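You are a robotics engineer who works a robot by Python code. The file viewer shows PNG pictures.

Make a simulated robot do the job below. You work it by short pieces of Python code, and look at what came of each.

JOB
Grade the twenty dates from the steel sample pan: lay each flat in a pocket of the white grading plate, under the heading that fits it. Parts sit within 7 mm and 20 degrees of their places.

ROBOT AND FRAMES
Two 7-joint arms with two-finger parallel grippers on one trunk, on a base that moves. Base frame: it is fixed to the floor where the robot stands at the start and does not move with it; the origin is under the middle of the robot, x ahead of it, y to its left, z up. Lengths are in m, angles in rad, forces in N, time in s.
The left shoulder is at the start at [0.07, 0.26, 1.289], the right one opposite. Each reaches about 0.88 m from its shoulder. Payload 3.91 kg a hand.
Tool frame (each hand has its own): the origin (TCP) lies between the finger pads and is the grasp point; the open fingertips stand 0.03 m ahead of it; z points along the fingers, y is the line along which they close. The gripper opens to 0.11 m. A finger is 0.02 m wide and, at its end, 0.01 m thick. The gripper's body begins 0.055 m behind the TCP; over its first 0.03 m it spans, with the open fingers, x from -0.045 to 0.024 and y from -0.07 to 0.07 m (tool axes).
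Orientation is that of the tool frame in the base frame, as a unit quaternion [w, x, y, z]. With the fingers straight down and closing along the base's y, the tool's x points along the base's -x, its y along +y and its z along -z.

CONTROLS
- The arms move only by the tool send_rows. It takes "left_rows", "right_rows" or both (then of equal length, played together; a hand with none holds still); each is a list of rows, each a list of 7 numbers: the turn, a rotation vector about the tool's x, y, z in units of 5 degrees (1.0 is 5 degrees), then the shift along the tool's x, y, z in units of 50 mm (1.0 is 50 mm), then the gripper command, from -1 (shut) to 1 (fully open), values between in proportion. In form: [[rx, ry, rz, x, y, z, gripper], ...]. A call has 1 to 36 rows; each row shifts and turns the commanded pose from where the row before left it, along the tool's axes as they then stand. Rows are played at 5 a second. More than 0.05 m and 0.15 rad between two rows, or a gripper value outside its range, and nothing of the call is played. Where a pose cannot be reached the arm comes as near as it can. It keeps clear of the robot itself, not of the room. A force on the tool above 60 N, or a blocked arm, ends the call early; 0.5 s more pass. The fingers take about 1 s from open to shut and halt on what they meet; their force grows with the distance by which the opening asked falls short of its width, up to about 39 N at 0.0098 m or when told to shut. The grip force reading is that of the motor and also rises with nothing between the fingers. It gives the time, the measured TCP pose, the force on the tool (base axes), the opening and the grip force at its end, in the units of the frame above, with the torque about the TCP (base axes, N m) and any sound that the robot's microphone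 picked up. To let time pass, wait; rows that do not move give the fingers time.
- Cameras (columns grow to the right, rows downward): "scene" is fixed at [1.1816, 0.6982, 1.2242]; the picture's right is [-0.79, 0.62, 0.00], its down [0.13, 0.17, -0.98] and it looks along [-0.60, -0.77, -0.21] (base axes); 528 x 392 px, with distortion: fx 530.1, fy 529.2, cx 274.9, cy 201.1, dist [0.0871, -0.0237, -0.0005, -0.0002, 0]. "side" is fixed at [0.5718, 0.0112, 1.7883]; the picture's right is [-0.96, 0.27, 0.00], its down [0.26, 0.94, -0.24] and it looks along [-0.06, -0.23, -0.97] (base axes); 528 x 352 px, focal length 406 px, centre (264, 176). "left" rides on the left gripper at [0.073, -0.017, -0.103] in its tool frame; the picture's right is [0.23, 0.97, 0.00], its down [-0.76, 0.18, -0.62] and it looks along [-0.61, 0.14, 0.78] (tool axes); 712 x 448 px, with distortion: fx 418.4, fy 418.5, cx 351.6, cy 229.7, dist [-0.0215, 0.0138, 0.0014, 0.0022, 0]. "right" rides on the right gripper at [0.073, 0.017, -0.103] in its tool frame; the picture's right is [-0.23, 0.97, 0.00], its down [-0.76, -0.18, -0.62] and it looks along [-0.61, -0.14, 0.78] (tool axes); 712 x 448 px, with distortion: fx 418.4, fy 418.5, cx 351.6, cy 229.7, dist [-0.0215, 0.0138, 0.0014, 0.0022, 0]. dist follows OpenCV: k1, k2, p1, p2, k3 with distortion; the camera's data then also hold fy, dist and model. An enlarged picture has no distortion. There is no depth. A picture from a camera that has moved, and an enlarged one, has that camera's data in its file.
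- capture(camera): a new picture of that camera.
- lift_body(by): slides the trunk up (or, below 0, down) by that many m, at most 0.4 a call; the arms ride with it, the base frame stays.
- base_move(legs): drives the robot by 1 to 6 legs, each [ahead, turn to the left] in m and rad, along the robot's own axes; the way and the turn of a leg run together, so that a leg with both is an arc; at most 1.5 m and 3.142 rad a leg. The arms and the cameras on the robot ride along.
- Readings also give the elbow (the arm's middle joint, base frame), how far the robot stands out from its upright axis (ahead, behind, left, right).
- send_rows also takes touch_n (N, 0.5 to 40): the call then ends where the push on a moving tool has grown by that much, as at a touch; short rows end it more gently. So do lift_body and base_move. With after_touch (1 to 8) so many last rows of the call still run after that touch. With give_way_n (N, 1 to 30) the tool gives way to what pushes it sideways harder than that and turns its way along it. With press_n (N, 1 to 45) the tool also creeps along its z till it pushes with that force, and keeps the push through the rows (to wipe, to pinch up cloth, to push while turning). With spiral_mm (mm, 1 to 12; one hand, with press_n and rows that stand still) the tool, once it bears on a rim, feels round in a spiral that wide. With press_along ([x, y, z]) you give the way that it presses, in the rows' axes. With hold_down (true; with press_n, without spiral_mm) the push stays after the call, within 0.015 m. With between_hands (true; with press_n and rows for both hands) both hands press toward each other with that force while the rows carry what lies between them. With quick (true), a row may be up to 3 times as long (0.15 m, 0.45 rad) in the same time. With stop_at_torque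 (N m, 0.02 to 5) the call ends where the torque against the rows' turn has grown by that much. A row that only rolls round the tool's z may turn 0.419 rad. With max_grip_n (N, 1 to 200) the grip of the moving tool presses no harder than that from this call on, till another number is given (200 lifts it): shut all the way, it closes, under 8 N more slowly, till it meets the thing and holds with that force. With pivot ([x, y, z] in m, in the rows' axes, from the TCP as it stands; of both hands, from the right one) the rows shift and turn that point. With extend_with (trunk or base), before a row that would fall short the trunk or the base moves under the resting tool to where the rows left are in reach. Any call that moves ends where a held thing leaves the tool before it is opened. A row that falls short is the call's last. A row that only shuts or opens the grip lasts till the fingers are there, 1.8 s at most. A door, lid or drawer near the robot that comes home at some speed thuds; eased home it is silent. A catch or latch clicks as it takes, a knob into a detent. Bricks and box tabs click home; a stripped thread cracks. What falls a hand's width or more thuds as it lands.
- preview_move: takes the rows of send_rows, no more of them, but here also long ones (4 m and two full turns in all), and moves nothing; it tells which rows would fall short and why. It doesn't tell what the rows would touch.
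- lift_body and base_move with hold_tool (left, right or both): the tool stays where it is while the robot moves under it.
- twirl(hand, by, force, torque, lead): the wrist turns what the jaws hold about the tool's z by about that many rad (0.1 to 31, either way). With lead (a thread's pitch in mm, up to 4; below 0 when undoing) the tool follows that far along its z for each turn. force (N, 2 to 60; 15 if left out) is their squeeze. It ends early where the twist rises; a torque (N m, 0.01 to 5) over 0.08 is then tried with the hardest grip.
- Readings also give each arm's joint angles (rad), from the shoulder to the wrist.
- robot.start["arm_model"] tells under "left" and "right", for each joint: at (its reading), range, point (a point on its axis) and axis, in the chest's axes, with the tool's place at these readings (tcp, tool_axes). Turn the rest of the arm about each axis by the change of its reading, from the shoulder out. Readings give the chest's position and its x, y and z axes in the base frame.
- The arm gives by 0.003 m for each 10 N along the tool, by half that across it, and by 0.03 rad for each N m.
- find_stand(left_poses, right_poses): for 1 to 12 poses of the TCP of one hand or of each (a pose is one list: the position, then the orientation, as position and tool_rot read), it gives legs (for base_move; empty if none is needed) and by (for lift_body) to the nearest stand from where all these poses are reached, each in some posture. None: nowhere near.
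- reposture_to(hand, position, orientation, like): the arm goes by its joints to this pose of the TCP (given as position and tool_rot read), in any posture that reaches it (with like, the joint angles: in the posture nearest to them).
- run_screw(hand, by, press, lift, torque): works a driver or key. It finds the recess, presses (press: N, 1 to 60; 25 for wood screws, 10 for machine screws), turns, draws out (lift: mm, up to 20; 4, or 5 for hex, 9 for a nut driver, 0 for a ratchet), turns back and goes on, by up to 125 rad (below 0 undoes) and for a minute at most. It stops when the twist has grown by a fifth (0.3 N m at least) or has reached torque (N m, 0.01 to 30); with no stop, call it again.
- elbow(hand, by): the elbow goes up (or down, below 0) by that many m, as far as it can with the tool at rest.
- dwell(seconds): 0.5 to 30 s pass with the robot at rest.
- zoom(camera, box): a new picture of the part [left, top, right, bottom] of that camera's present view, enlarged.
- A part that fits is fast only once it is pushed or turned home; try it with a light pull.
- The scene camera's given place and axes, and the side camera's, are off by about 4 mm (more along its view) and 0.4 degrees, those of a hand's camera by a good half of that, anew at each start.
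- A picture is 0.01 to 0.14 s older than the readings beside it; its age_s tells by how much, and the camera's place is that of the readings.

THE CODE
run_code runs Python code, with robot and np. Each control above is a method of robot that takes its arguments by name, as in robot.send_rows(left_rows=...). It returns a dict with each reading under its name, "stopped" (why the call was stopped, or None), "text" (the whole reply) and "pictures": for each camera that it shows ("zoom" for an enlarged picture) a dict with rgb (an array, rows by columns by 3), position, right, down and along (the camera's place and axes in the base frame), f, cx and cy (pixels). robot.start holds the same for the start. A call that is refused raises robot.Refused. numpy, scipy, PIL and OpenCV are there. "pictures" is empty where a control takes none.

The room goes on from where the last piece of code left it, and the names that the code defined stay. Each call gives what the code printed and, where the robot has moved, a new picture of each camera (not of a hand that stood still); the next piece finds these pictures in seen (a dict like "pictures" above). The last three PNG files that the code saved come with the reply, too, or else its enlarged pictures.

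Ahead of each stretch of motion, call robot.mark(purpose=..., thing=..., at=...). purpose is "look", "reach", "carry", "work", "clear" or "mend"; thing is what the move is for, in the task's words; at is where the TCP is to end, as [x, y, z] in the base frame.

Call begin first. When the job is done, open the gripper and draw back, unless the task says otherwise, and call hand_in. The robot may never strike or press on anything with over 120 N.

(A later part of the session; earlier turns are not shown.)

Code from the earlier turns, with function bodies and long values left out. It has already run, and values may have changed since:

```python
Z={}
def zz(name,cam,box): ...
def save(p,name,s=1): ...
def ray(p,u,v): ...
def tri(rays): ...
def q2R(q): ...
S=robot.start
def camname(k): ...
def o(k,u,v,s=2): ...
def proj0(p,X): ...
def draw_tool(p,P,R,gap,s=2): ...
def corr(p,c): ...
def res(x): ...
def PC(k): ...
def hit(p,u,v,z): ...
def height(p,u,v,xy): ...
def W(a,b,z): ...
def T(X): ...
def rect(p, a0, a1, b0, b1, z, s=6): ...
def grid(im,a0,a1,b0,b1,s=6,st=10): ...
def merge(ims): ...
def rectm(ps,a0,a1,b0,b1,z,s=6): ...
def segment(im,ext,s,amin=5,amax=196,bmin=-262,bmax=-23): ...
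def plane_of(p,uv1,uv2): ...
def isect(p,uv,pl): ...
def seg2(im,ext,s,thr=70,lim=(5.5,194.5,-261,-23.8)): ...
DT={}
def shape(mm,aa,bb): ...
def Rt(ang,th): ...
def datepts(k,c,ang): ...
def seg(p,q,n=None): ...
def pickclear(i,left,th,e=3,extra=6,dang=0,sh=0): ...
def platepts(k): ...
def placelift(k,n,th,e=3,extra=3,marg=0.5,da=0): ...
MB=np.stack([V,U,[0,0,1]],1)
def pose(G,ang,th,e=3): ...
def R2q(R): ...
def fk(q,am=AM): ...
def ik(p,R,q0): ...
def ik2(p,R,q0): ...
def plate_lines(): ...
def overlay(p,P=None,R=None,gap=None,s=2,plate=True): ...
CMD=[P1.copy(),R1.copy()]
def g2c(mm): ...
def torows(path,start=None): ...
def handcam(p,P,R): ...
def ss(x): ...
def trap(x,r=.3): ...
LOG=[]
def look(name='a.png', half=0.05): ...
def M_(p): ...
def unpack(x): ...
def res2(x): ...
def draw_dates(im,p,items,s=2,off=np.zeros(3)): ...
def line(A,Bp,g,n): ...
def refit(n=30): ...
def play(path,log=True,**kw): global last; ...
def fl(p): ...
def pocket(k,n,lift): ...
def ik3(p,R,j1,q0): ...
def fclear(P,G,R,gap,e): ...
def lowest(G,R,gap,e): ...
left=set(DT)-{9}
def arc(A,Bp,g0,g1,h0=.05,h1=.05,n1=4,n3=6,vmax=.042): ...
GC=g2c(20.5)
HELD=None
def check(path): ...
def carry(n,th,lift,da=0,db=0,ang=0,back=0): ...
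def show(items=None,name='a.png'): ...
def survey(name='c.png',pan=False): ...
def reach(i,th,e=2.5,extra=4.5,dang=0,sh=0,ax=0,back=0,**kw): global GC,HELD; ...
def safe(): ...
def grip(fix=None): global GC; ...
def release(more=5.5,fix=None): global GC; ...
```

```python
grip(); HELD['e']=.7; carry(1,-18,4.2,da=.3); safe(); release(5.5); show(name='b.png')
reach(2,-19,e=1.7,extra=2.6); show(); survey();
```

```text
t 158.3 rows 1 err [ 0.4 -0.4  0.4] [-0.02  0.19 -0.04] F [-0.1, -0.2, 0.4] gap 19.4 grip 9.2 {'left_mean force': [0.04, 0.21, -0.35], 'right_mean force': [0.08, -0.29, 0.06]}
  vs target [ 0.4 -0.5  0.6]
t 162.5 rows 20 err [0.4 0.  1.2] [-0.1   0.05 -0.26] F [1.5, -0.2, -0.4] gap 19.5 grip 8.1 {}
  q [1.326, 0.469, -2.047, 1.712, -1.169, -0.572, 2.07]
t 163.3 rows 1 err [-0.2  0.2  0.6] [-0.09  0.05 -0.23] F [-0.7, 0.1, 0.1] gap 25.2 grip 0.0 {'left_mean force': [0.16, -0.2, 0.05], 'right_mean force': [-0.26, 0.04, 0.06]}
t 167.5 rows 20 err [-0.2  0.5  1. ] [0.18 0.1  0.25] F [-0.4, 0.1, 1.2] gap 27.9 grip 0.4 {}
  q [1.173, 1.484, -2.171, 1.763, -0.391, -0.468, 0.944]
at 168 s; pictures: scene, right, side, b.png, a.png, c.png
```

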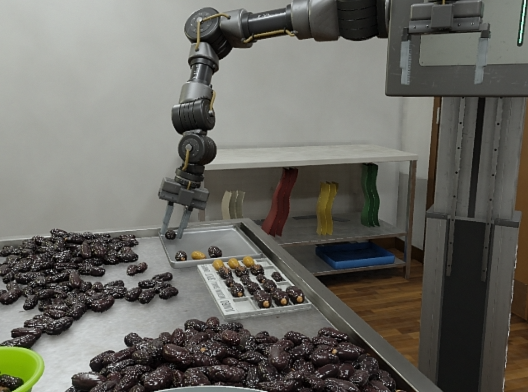

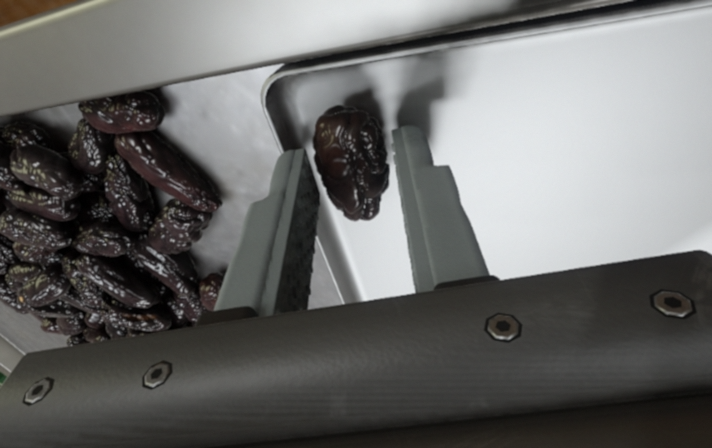

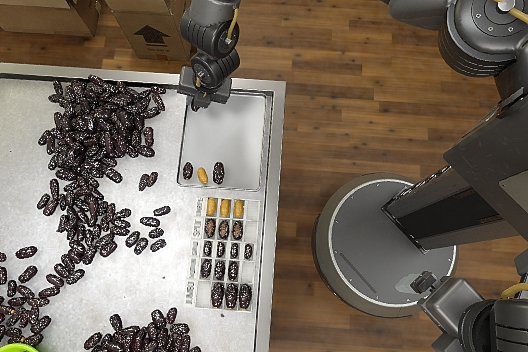

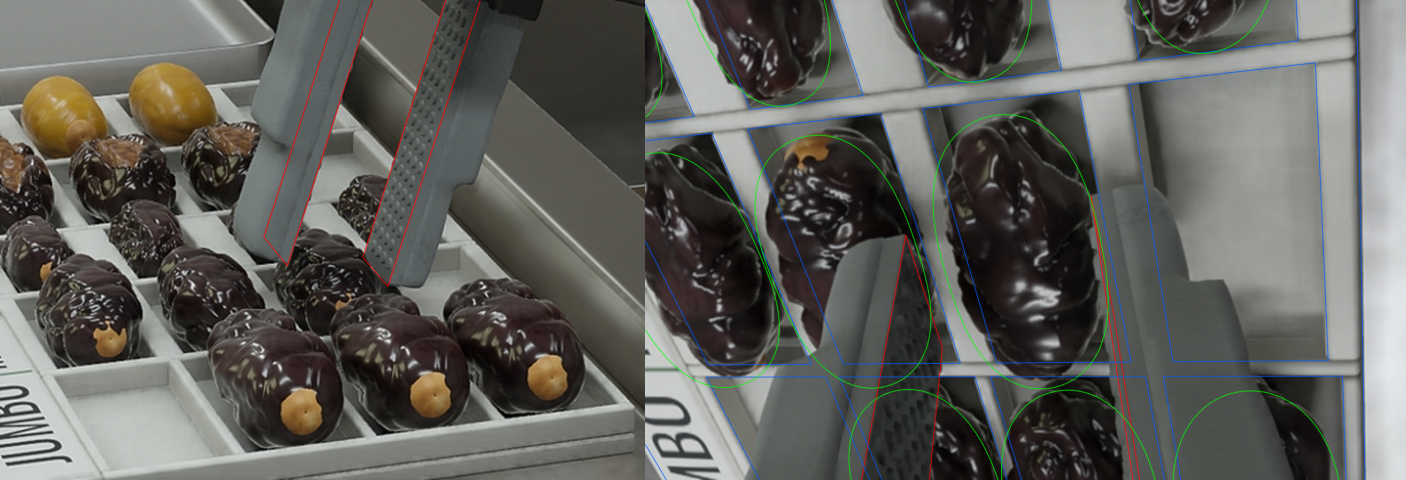

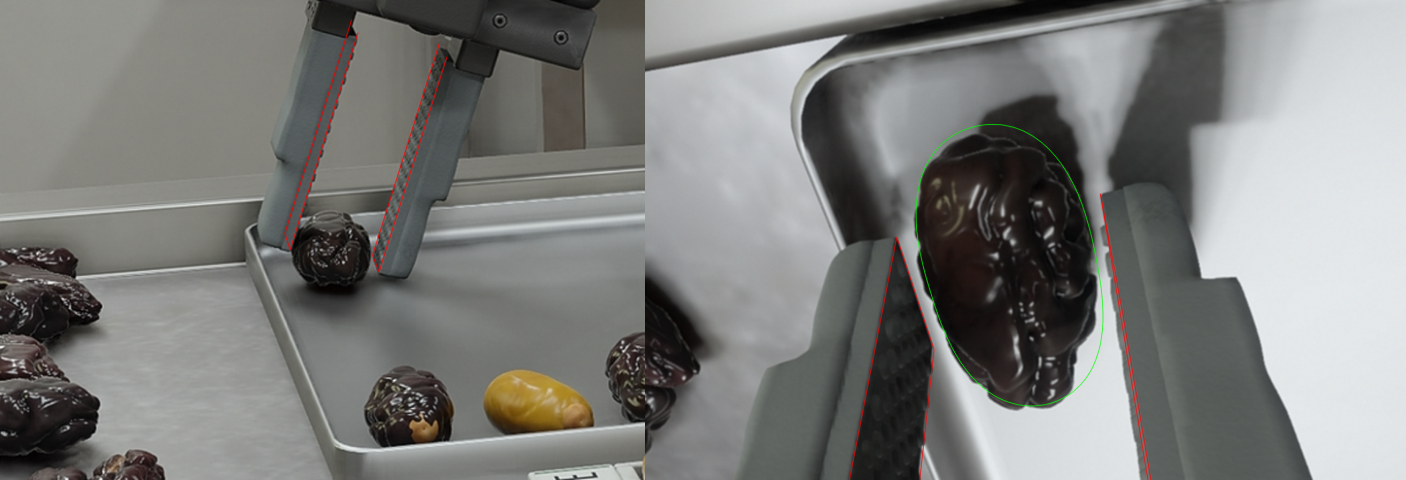

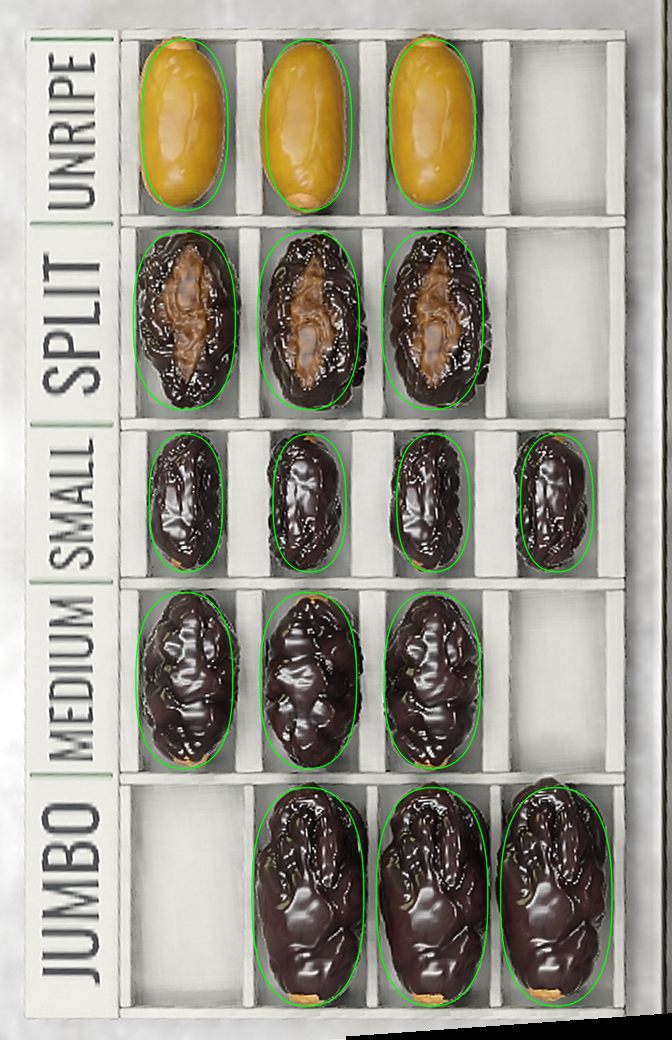

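```python
grip(); HELD['e']=.9; carry(0,-18,5.2,da=1.1,db=.3); show([dict(k='P',c=HELD['G'],ang=0)]); safe()
a=Z['sc_t']['rgb']; save((255*(a[130:290,180:380]/255)**.6).astype(np.uint8),'b.png',4)
```

```text
t 168.5 rows 1 err [-0.3  0.3  0.6] [0.18 0.07 0.22] F [-0.6, -1.4, 0.6] gap 20.7 grip 6.3 {'left_mean force': [-0.1, -0.1, -0.1], 'right_mean force': [-0.25, -0.1, 0.53]}
  vs target [-0.3  0.4  0.7]
t 172.4 rows 18 err [ 0.4  0.1 -1.1] [-0.03  0.05  0.03] F [0.0, 0.4, 0.4] gap 20.7 grip 6.3 {}
  q [1.304, 0.606, -2.138, 2.0, -1.187, -0.747, 2.218]
at 172 s; pictures: scene, right, side, a.png, b.png
```

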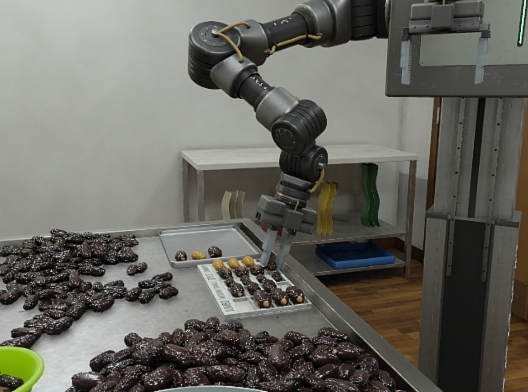

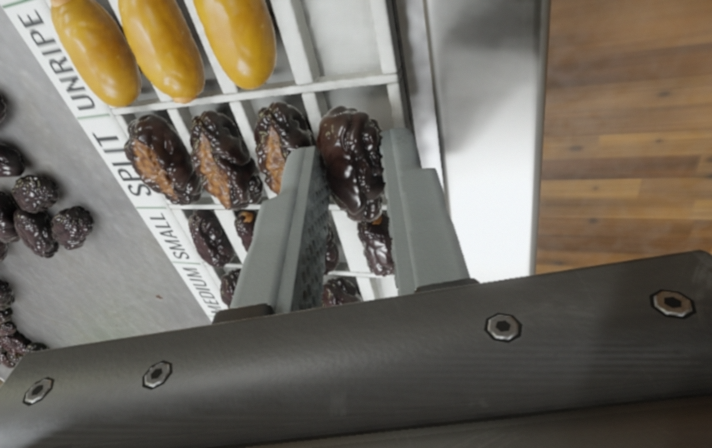

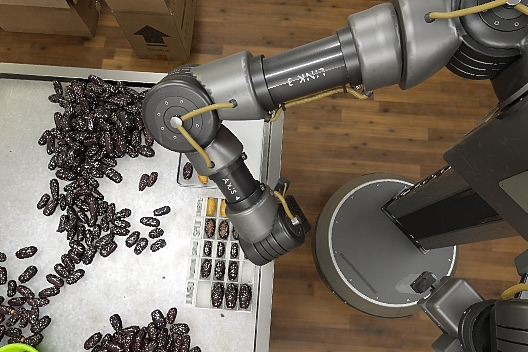

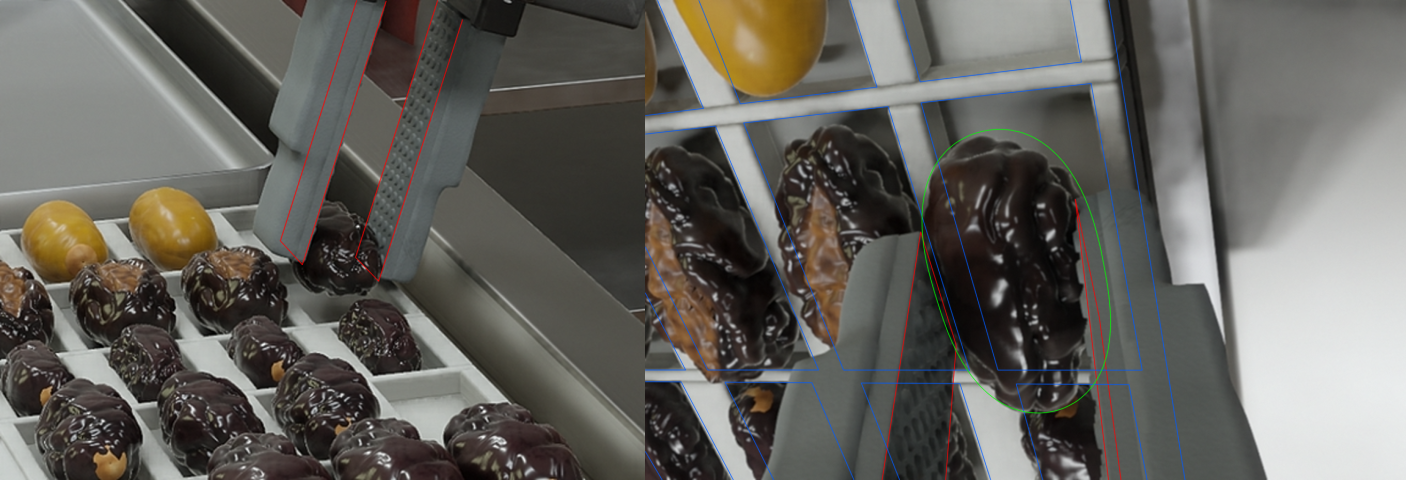

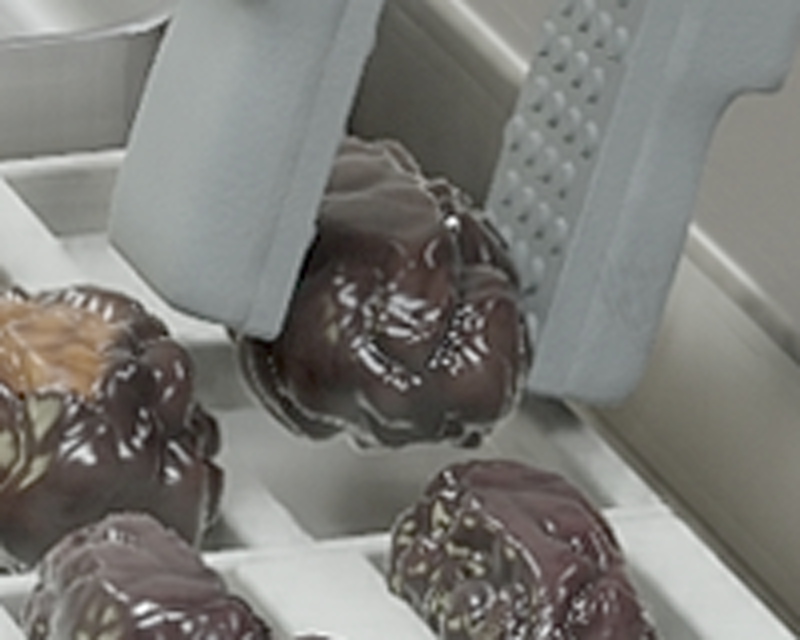

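```python
release(5.3); show(name='b.png')
reach(15,3,e=1.5,extra=2,ax=3.5,sh=.3); show(); survey();
```

```text
t 173.0 rows 1 err [ 0.5  0.  -0.7] [-0.02  0.05  0.04] F [0.3, -0.5, -0.5] gap 25.9 grip 0.1 {'left_mean force': [-0.37, 0.21, 0.17], 'right_mean force': [0.34, 0.27, 0.06]}
t 175.7 rows 12 err [-0.7  0.3  0.5] [ 0.13  0.03 -0.08] F [1.2, -1.0, -0.3] gap 30.1 grip 0.0 {}
  q [1.304, 1.124, -2.077, 1.758, -0.862, -0.19, 1.3]
at 176 s; pictures: scene, right, side, b.png, a.png, c.png
```

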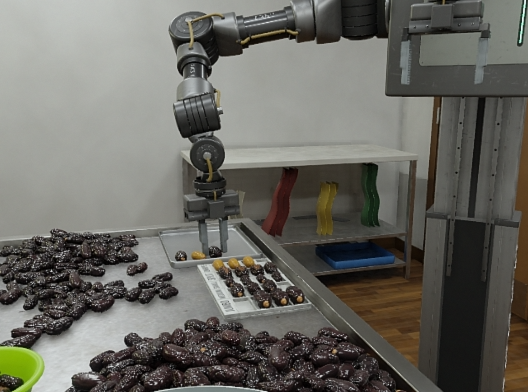

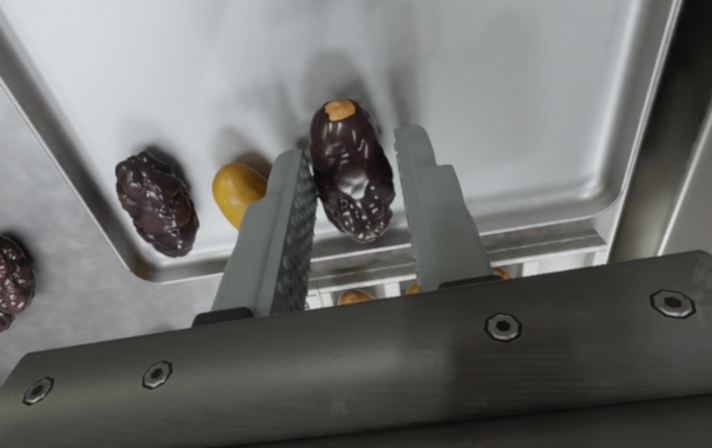

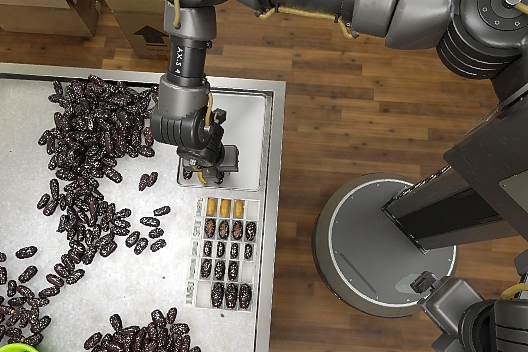

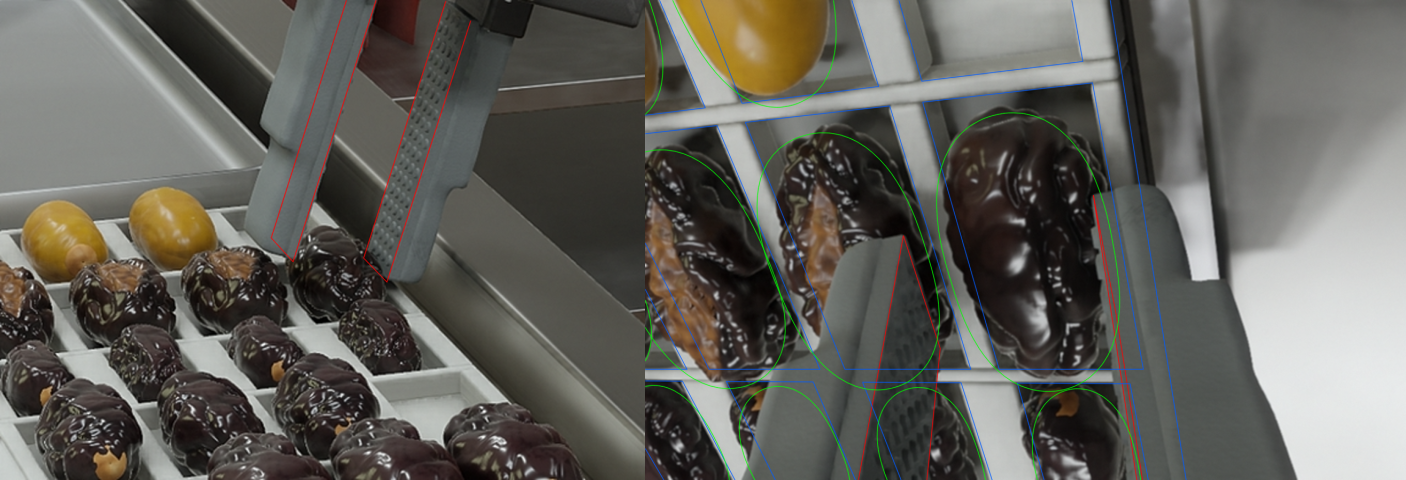

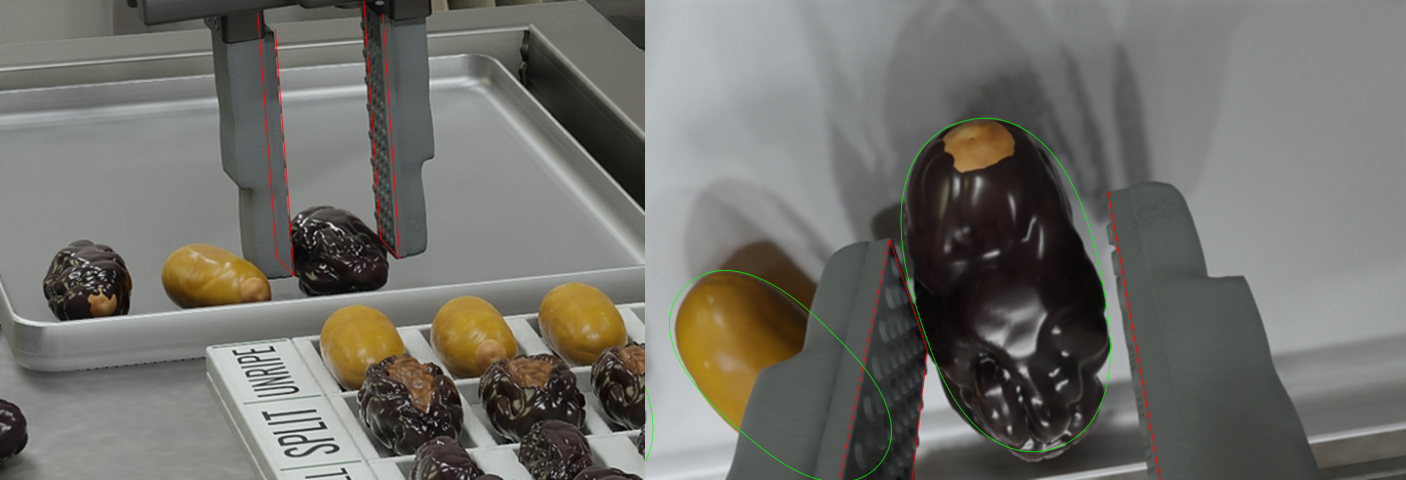

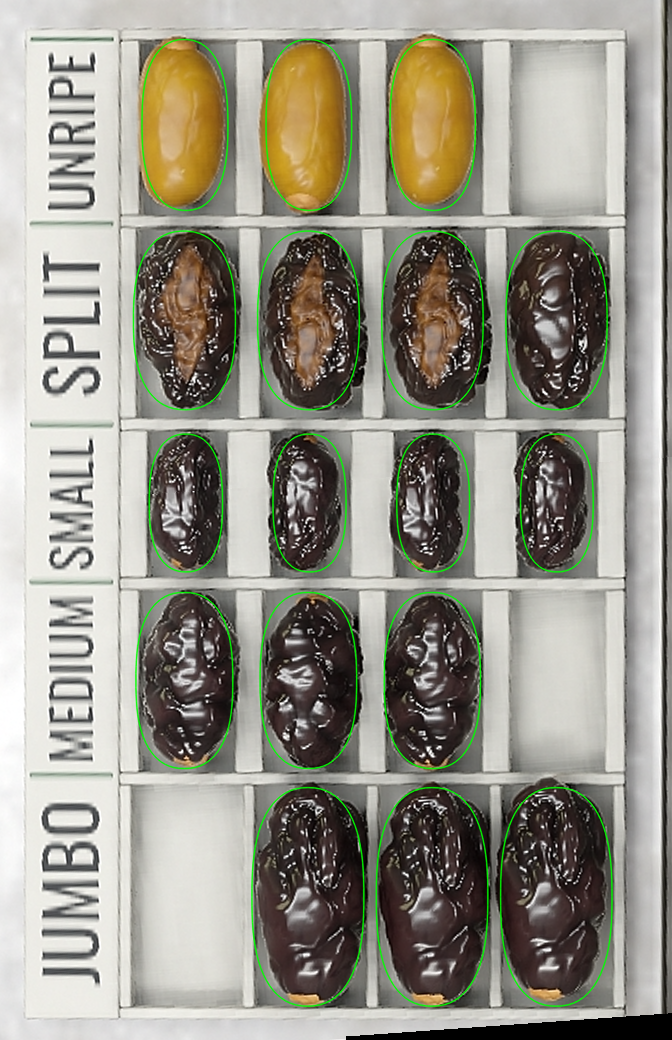

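```python
grip(); HELD['e']=1.1; carry(3,20,5.3,db=-.6,back=8); show([dict(k='J',c=HELD['G']-Rt(0,20)[:,2]*8,ang=0)])
```

```text
t 176.6 rows 1 err [-0.3  0.1  0.3] [ 0.13  0.05 -0.07] F [1.1, -0.1, 0.0] gap 22.2 grip 6.0 {'left_mean force': [-0.17, -0.02, 0.13], 'right_mean force': [0.03, 0.0, -0.18]}
  vs target [-0.4  0.2  0.3]
t 179.9 rows 15 err [-1.2 -0.1 -0.5] [ 0.19 -0.    0.1 ] F [0.4, 0.5, -0.1] gap 21.9 grip 6.8 {}
  q [1.33, 0.335, -2.084, 0.728, -1.089, 0.595, 1.276]
at 180 s; pictures: scene, right, side, a.png
```

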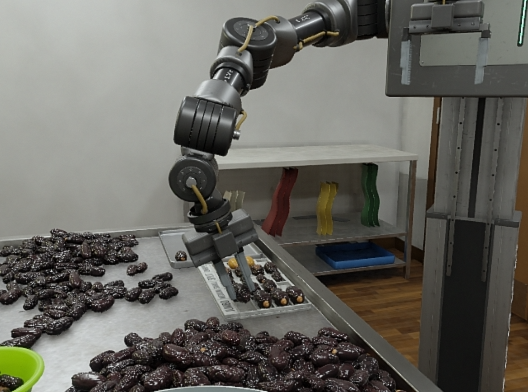

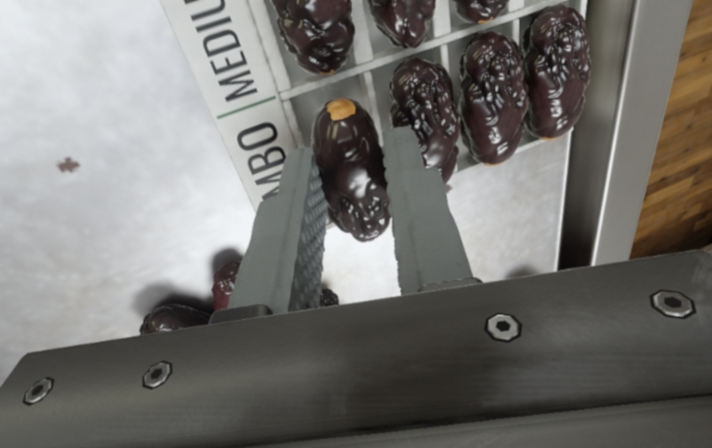

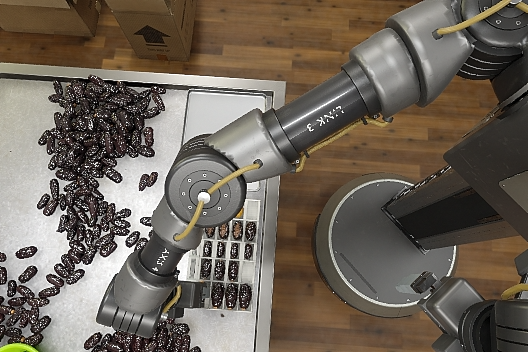

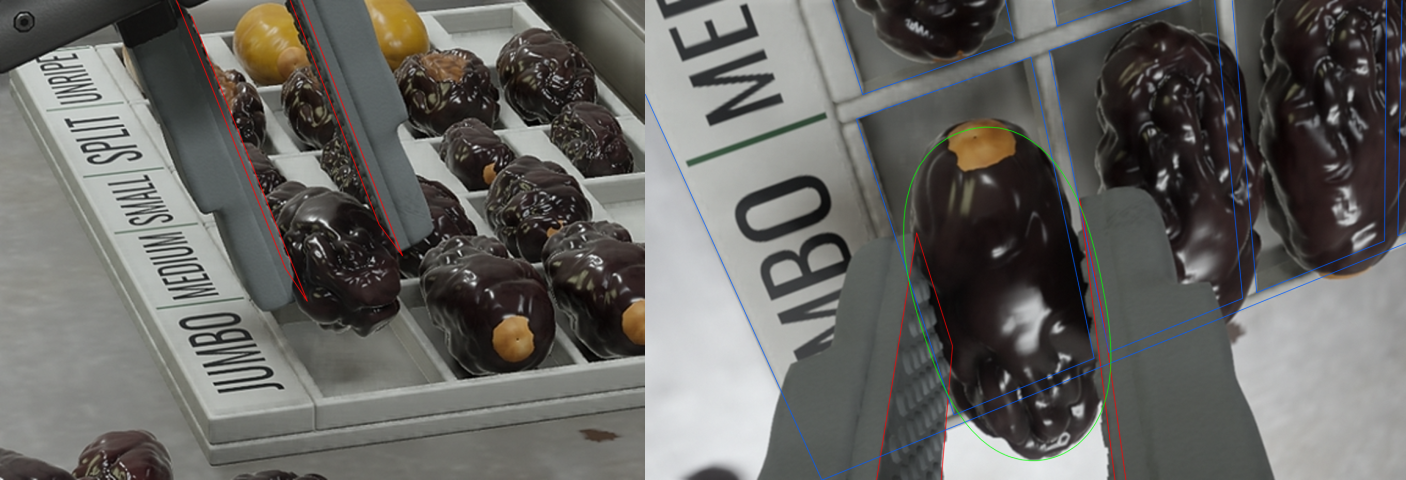

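```python
tg=(HELD['tg'][0]+MB@np.array([.7,.4,.3])/1000,HELD['tg'][1])
play(line(CMD,tg,-1,2),log=False); safe(); release(5.8); show(name='b.png')
best=[]
for ax in (0,-1.5,-3):
    sv=DT[18]['c'].copy(); DT[18]['c']=sv+Rt(DT[18]['ang'],0)[:,0]*ax
    for th in (-15,-17,-19,-21): best.append((round(pickclear(18,left,th,e=.8,extra=2.7),2).item(),ax,th))
    DT[18]['c']=sv
print(best); c,ax,th=max(best,key=lambda t:t[0]+.15*t[1])
reach(18,th,e=.8,extra=2.7,ax=ax); show(); survey();
```

```text
t 180.7 rows 2 err [-0.8 -0.1  0.6] [ 0.2  -0.02 -0.04] F [0.1, -0.1, -0.6] gap 21.9 grip 6.5 {}
t 181.2 rows 1 err [-0.5 -0.1  0.4] [ 0.2  -0.02 -0.05] F [0.1, -1.0, -0.3] gap 28.0 grip 0.0 {'left_mean force': [0.17, 0.13, -0.25], 'right_mean force': [0.29, -0.06, 0.06]}
[(0.09, 0, -15), (0.54, 0, -17), (0.96, 0, -19), (1.57, 0, -21), (0.79, -1.5, -15), (1.31, -1.5, -17), (1.8, -1.5, -19), (1.68, -1.5, -21), (1.73, -3, -15), (2.2, -3, -17), (2.42, -3, -19), (1.68, -3, -21)]
t 184.9 rows 16 err [-0.2  1.2  0.2] [ 0.08  0.   -0.27] F [0.5, 0.1, 0.2] gap 24.9 grip 0.1 {}
  q [1.23, 1.194, -2.114, 1.88, -0.513, -0.604, 0.787]
at 185 s; pictures: scene, right, side, b.png, a.png, c.png
```

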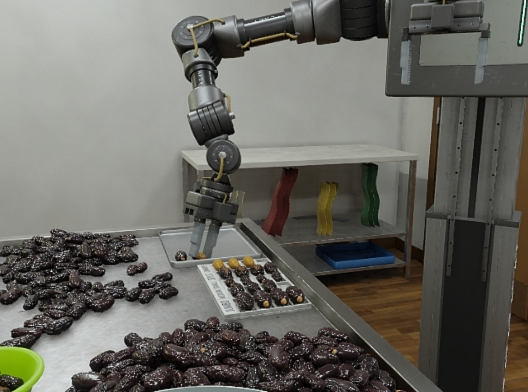

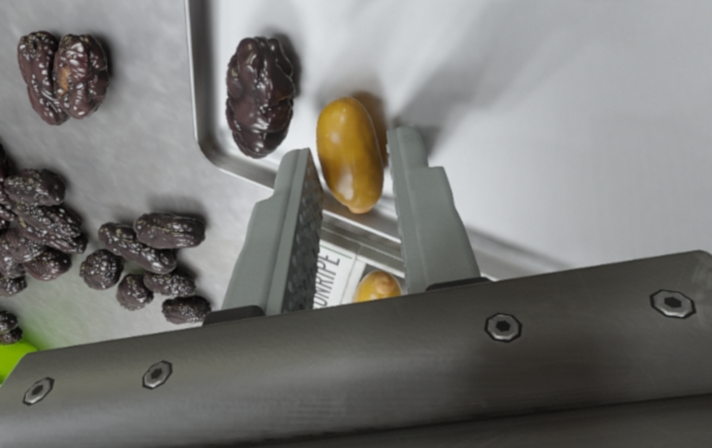

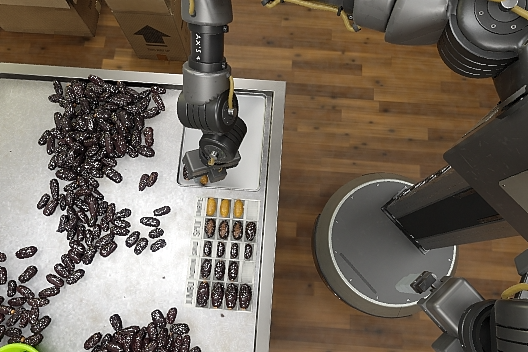

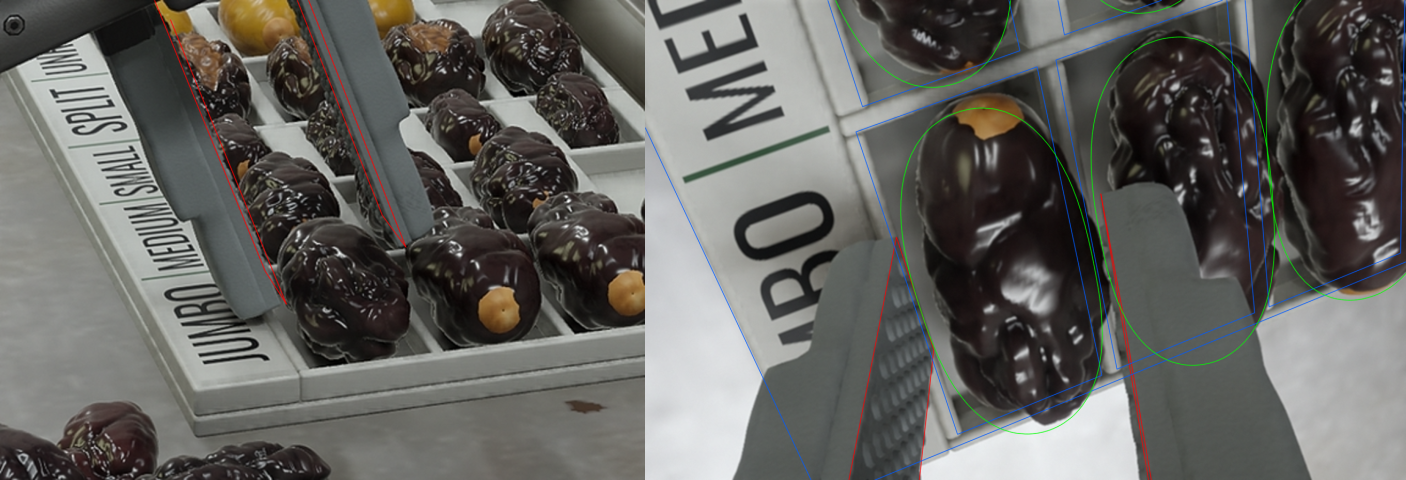

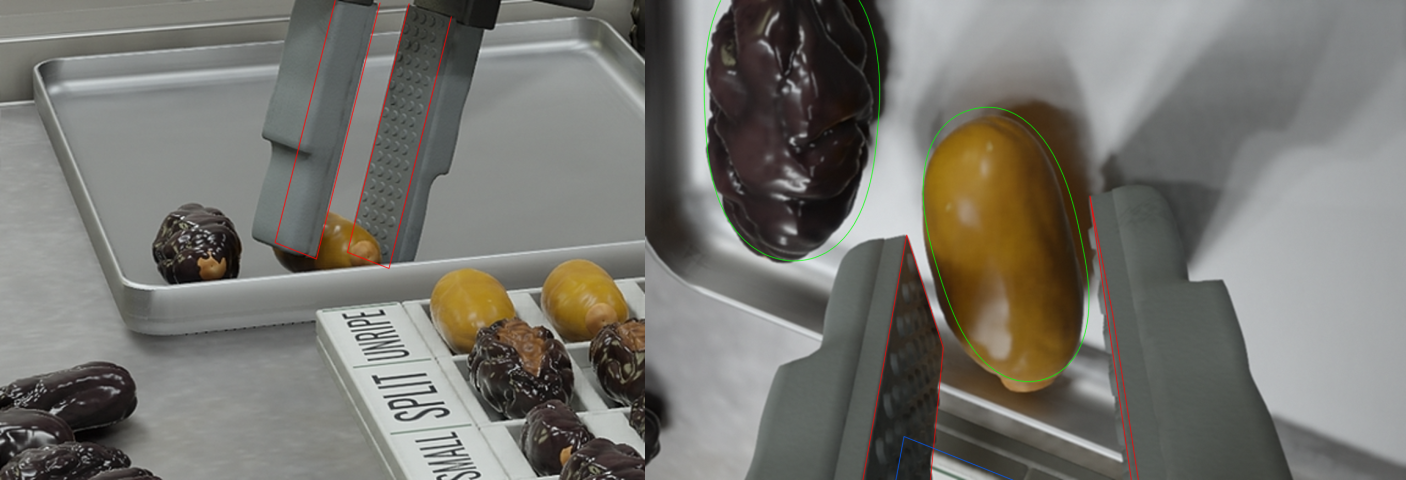

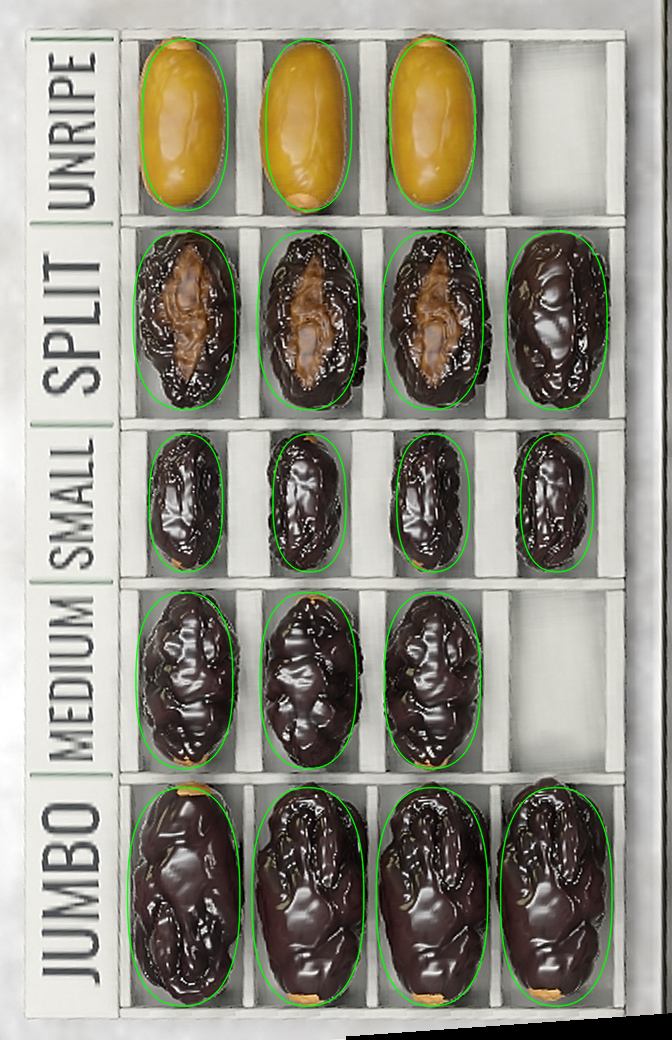

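```python
grip(); carry(0,-15,3.9,da=.3,db=.2); safe(); release(4.2); show(name='b.png')
reach(16,-18,e=1.7,extra=3); show(); survey();
```

```text
t 185.6 rows 1 err [-0.8 -0.4 -0.2] [ 0.08 -0.02 -0.15] F [-0.3, -0.2, -0.2] gap 20.3 grip 7.8 {'left_mean force': [-0.4, 0.03, -0.12], 'right_mean force': [0.39, 0.27, 0.03]}
  vs target [-0.8 -0.2 -0.1]
t 188.2 rows 11 err [-0.2 -0.7  0.7] [0.01 0.15 0.04] F [-0.1, 0.2, 0.2] gap 20.3 grip 8.0 {}
  q [1.258, 0.768, -2.105, 2.072, -1.122, -0.773, 2.075]
t 188.8 rows 1 err [ 0.5 -0.1  0.9] [0.02 0.09 0.04] F [0.0, -0.2, -0.2] gap 23.9 grip 0.1 {'left_mean force': [0.05, 0.19, -0.09], 'right_mean force': [0.06, 0.21, -0.09]}
t 191.6 rows 12 err [-0.1  0.5  0.6] [-0.    0.24  0.04] F [0.4, -0.3, -0.4] gap 27.4 grip 0.1 {}
  q [1.281, 1.121, -2.101, 1.756, -0.717, -0.555, 1.295]
at 192 s; pictures: scene, right, side, b.png, a.png, c.png
```

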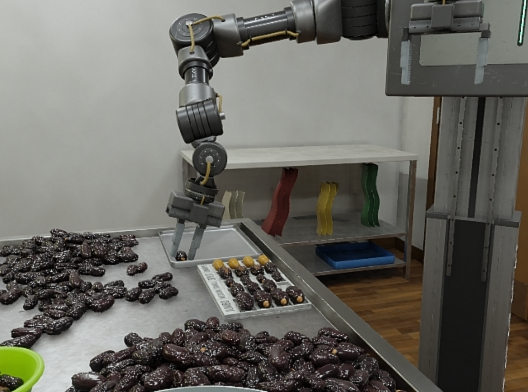

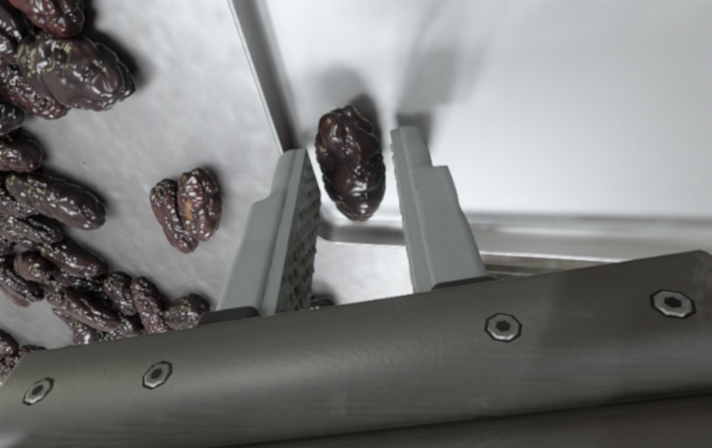

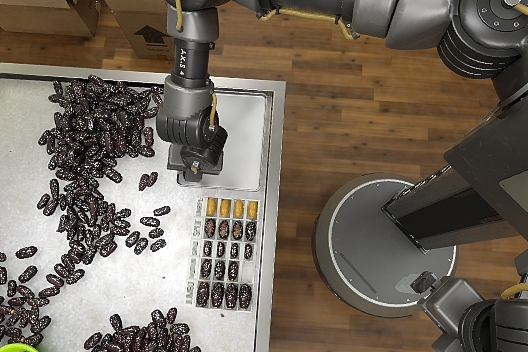

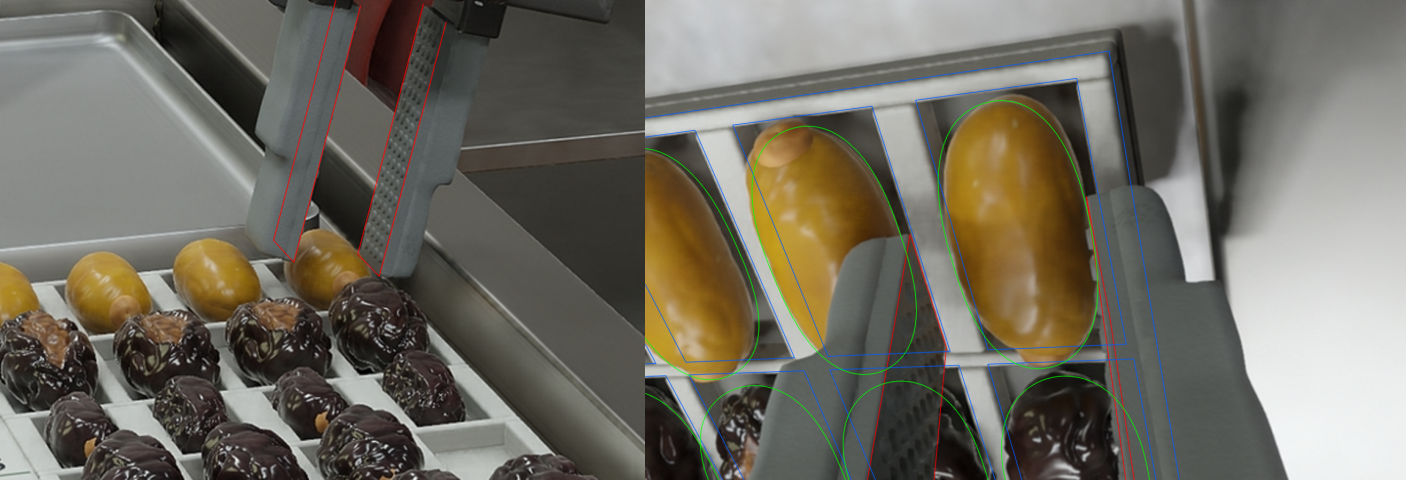

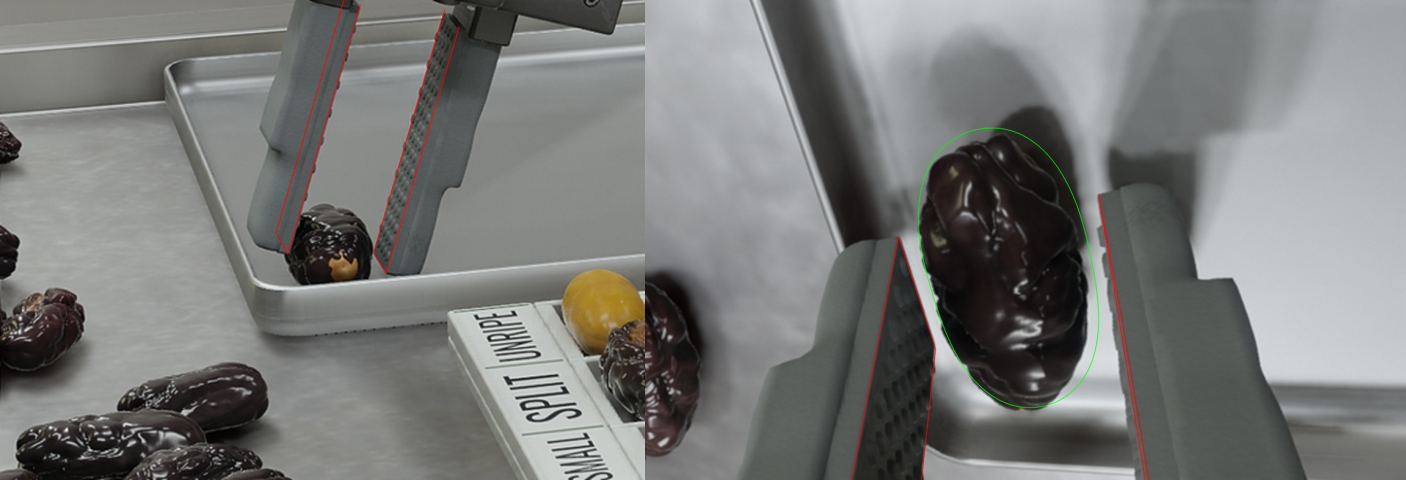

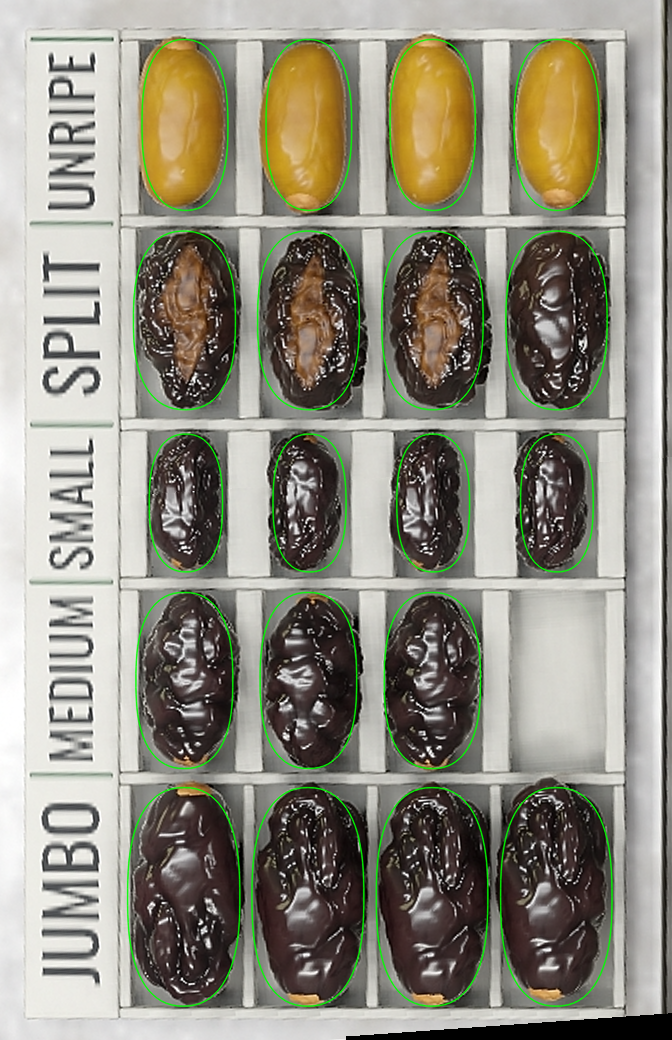

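```python
grip(); HELD['e']=1.1; carry(0,-18,4.6,da=.8); safe(); release(5.3)
tg=pose([80,-130,1000],0,0)
path=arc(CMD,tg,GC,1,h0=.06,h1=0,n3=1); path=[(p,R,GC if i<3 else g) for i,(p,R,g) in enumerate(path)]; check(path)
robot.mark(purpose='clear',thing='grading plate',at=fl(tg[0])); play(path)
survey('a.png'); save(zz('sc_end','scene',[192,240,316,322]),'b.png',3)
now=robot.capture(camera='side')['pictures']['side']['rgb']; save(np.vstack([S['pictures']['side']['rgb'],now]),'c.png',2)
```

```text
t 192.7 rows 1 err [-0.5 -0.4 -0.8] [-0.12  0.13  0.04] F [0.3, 0.1, 0.3] gap 19.2 grip 5.2 {'left_mean force': [0.19, -0.06, 0.25], 'right_mean force': [-0.04, -0.2, 0.08]}
  vs target [-0.6 -0.2 -0.7]
t 196.3 rows 16 err [ 1.  -0.   0.4] [-0.22  0.11 -0.  ] F [0.0, 0.1, 0.0] gap 19.2 grip 4.7 {}
  q [1.351, 0.4, -2.126, 1.773, -1.171, -0.578, 2.206]
t 196.9 rows 1 err [1.2 0.1 0.1] [-0.21  0.1  -0.02] F [-0.1, 1.0, 0.0] gap 24.5 grip 0.0 {'left_mean force': [0.15, 0.09, 0.16], 'right_mean force': [-0.06, 0.02, -0.03]}
t 200.0 rows 14 err [ 0.2 -0.9  0.3] [0.07 0.03 0.24] F [1.0, -0.1, -0.6] gap 110.4 grip 0.0 {}
at 200 s; pictures: scene, right, side, a.png, b.png, c.png
```

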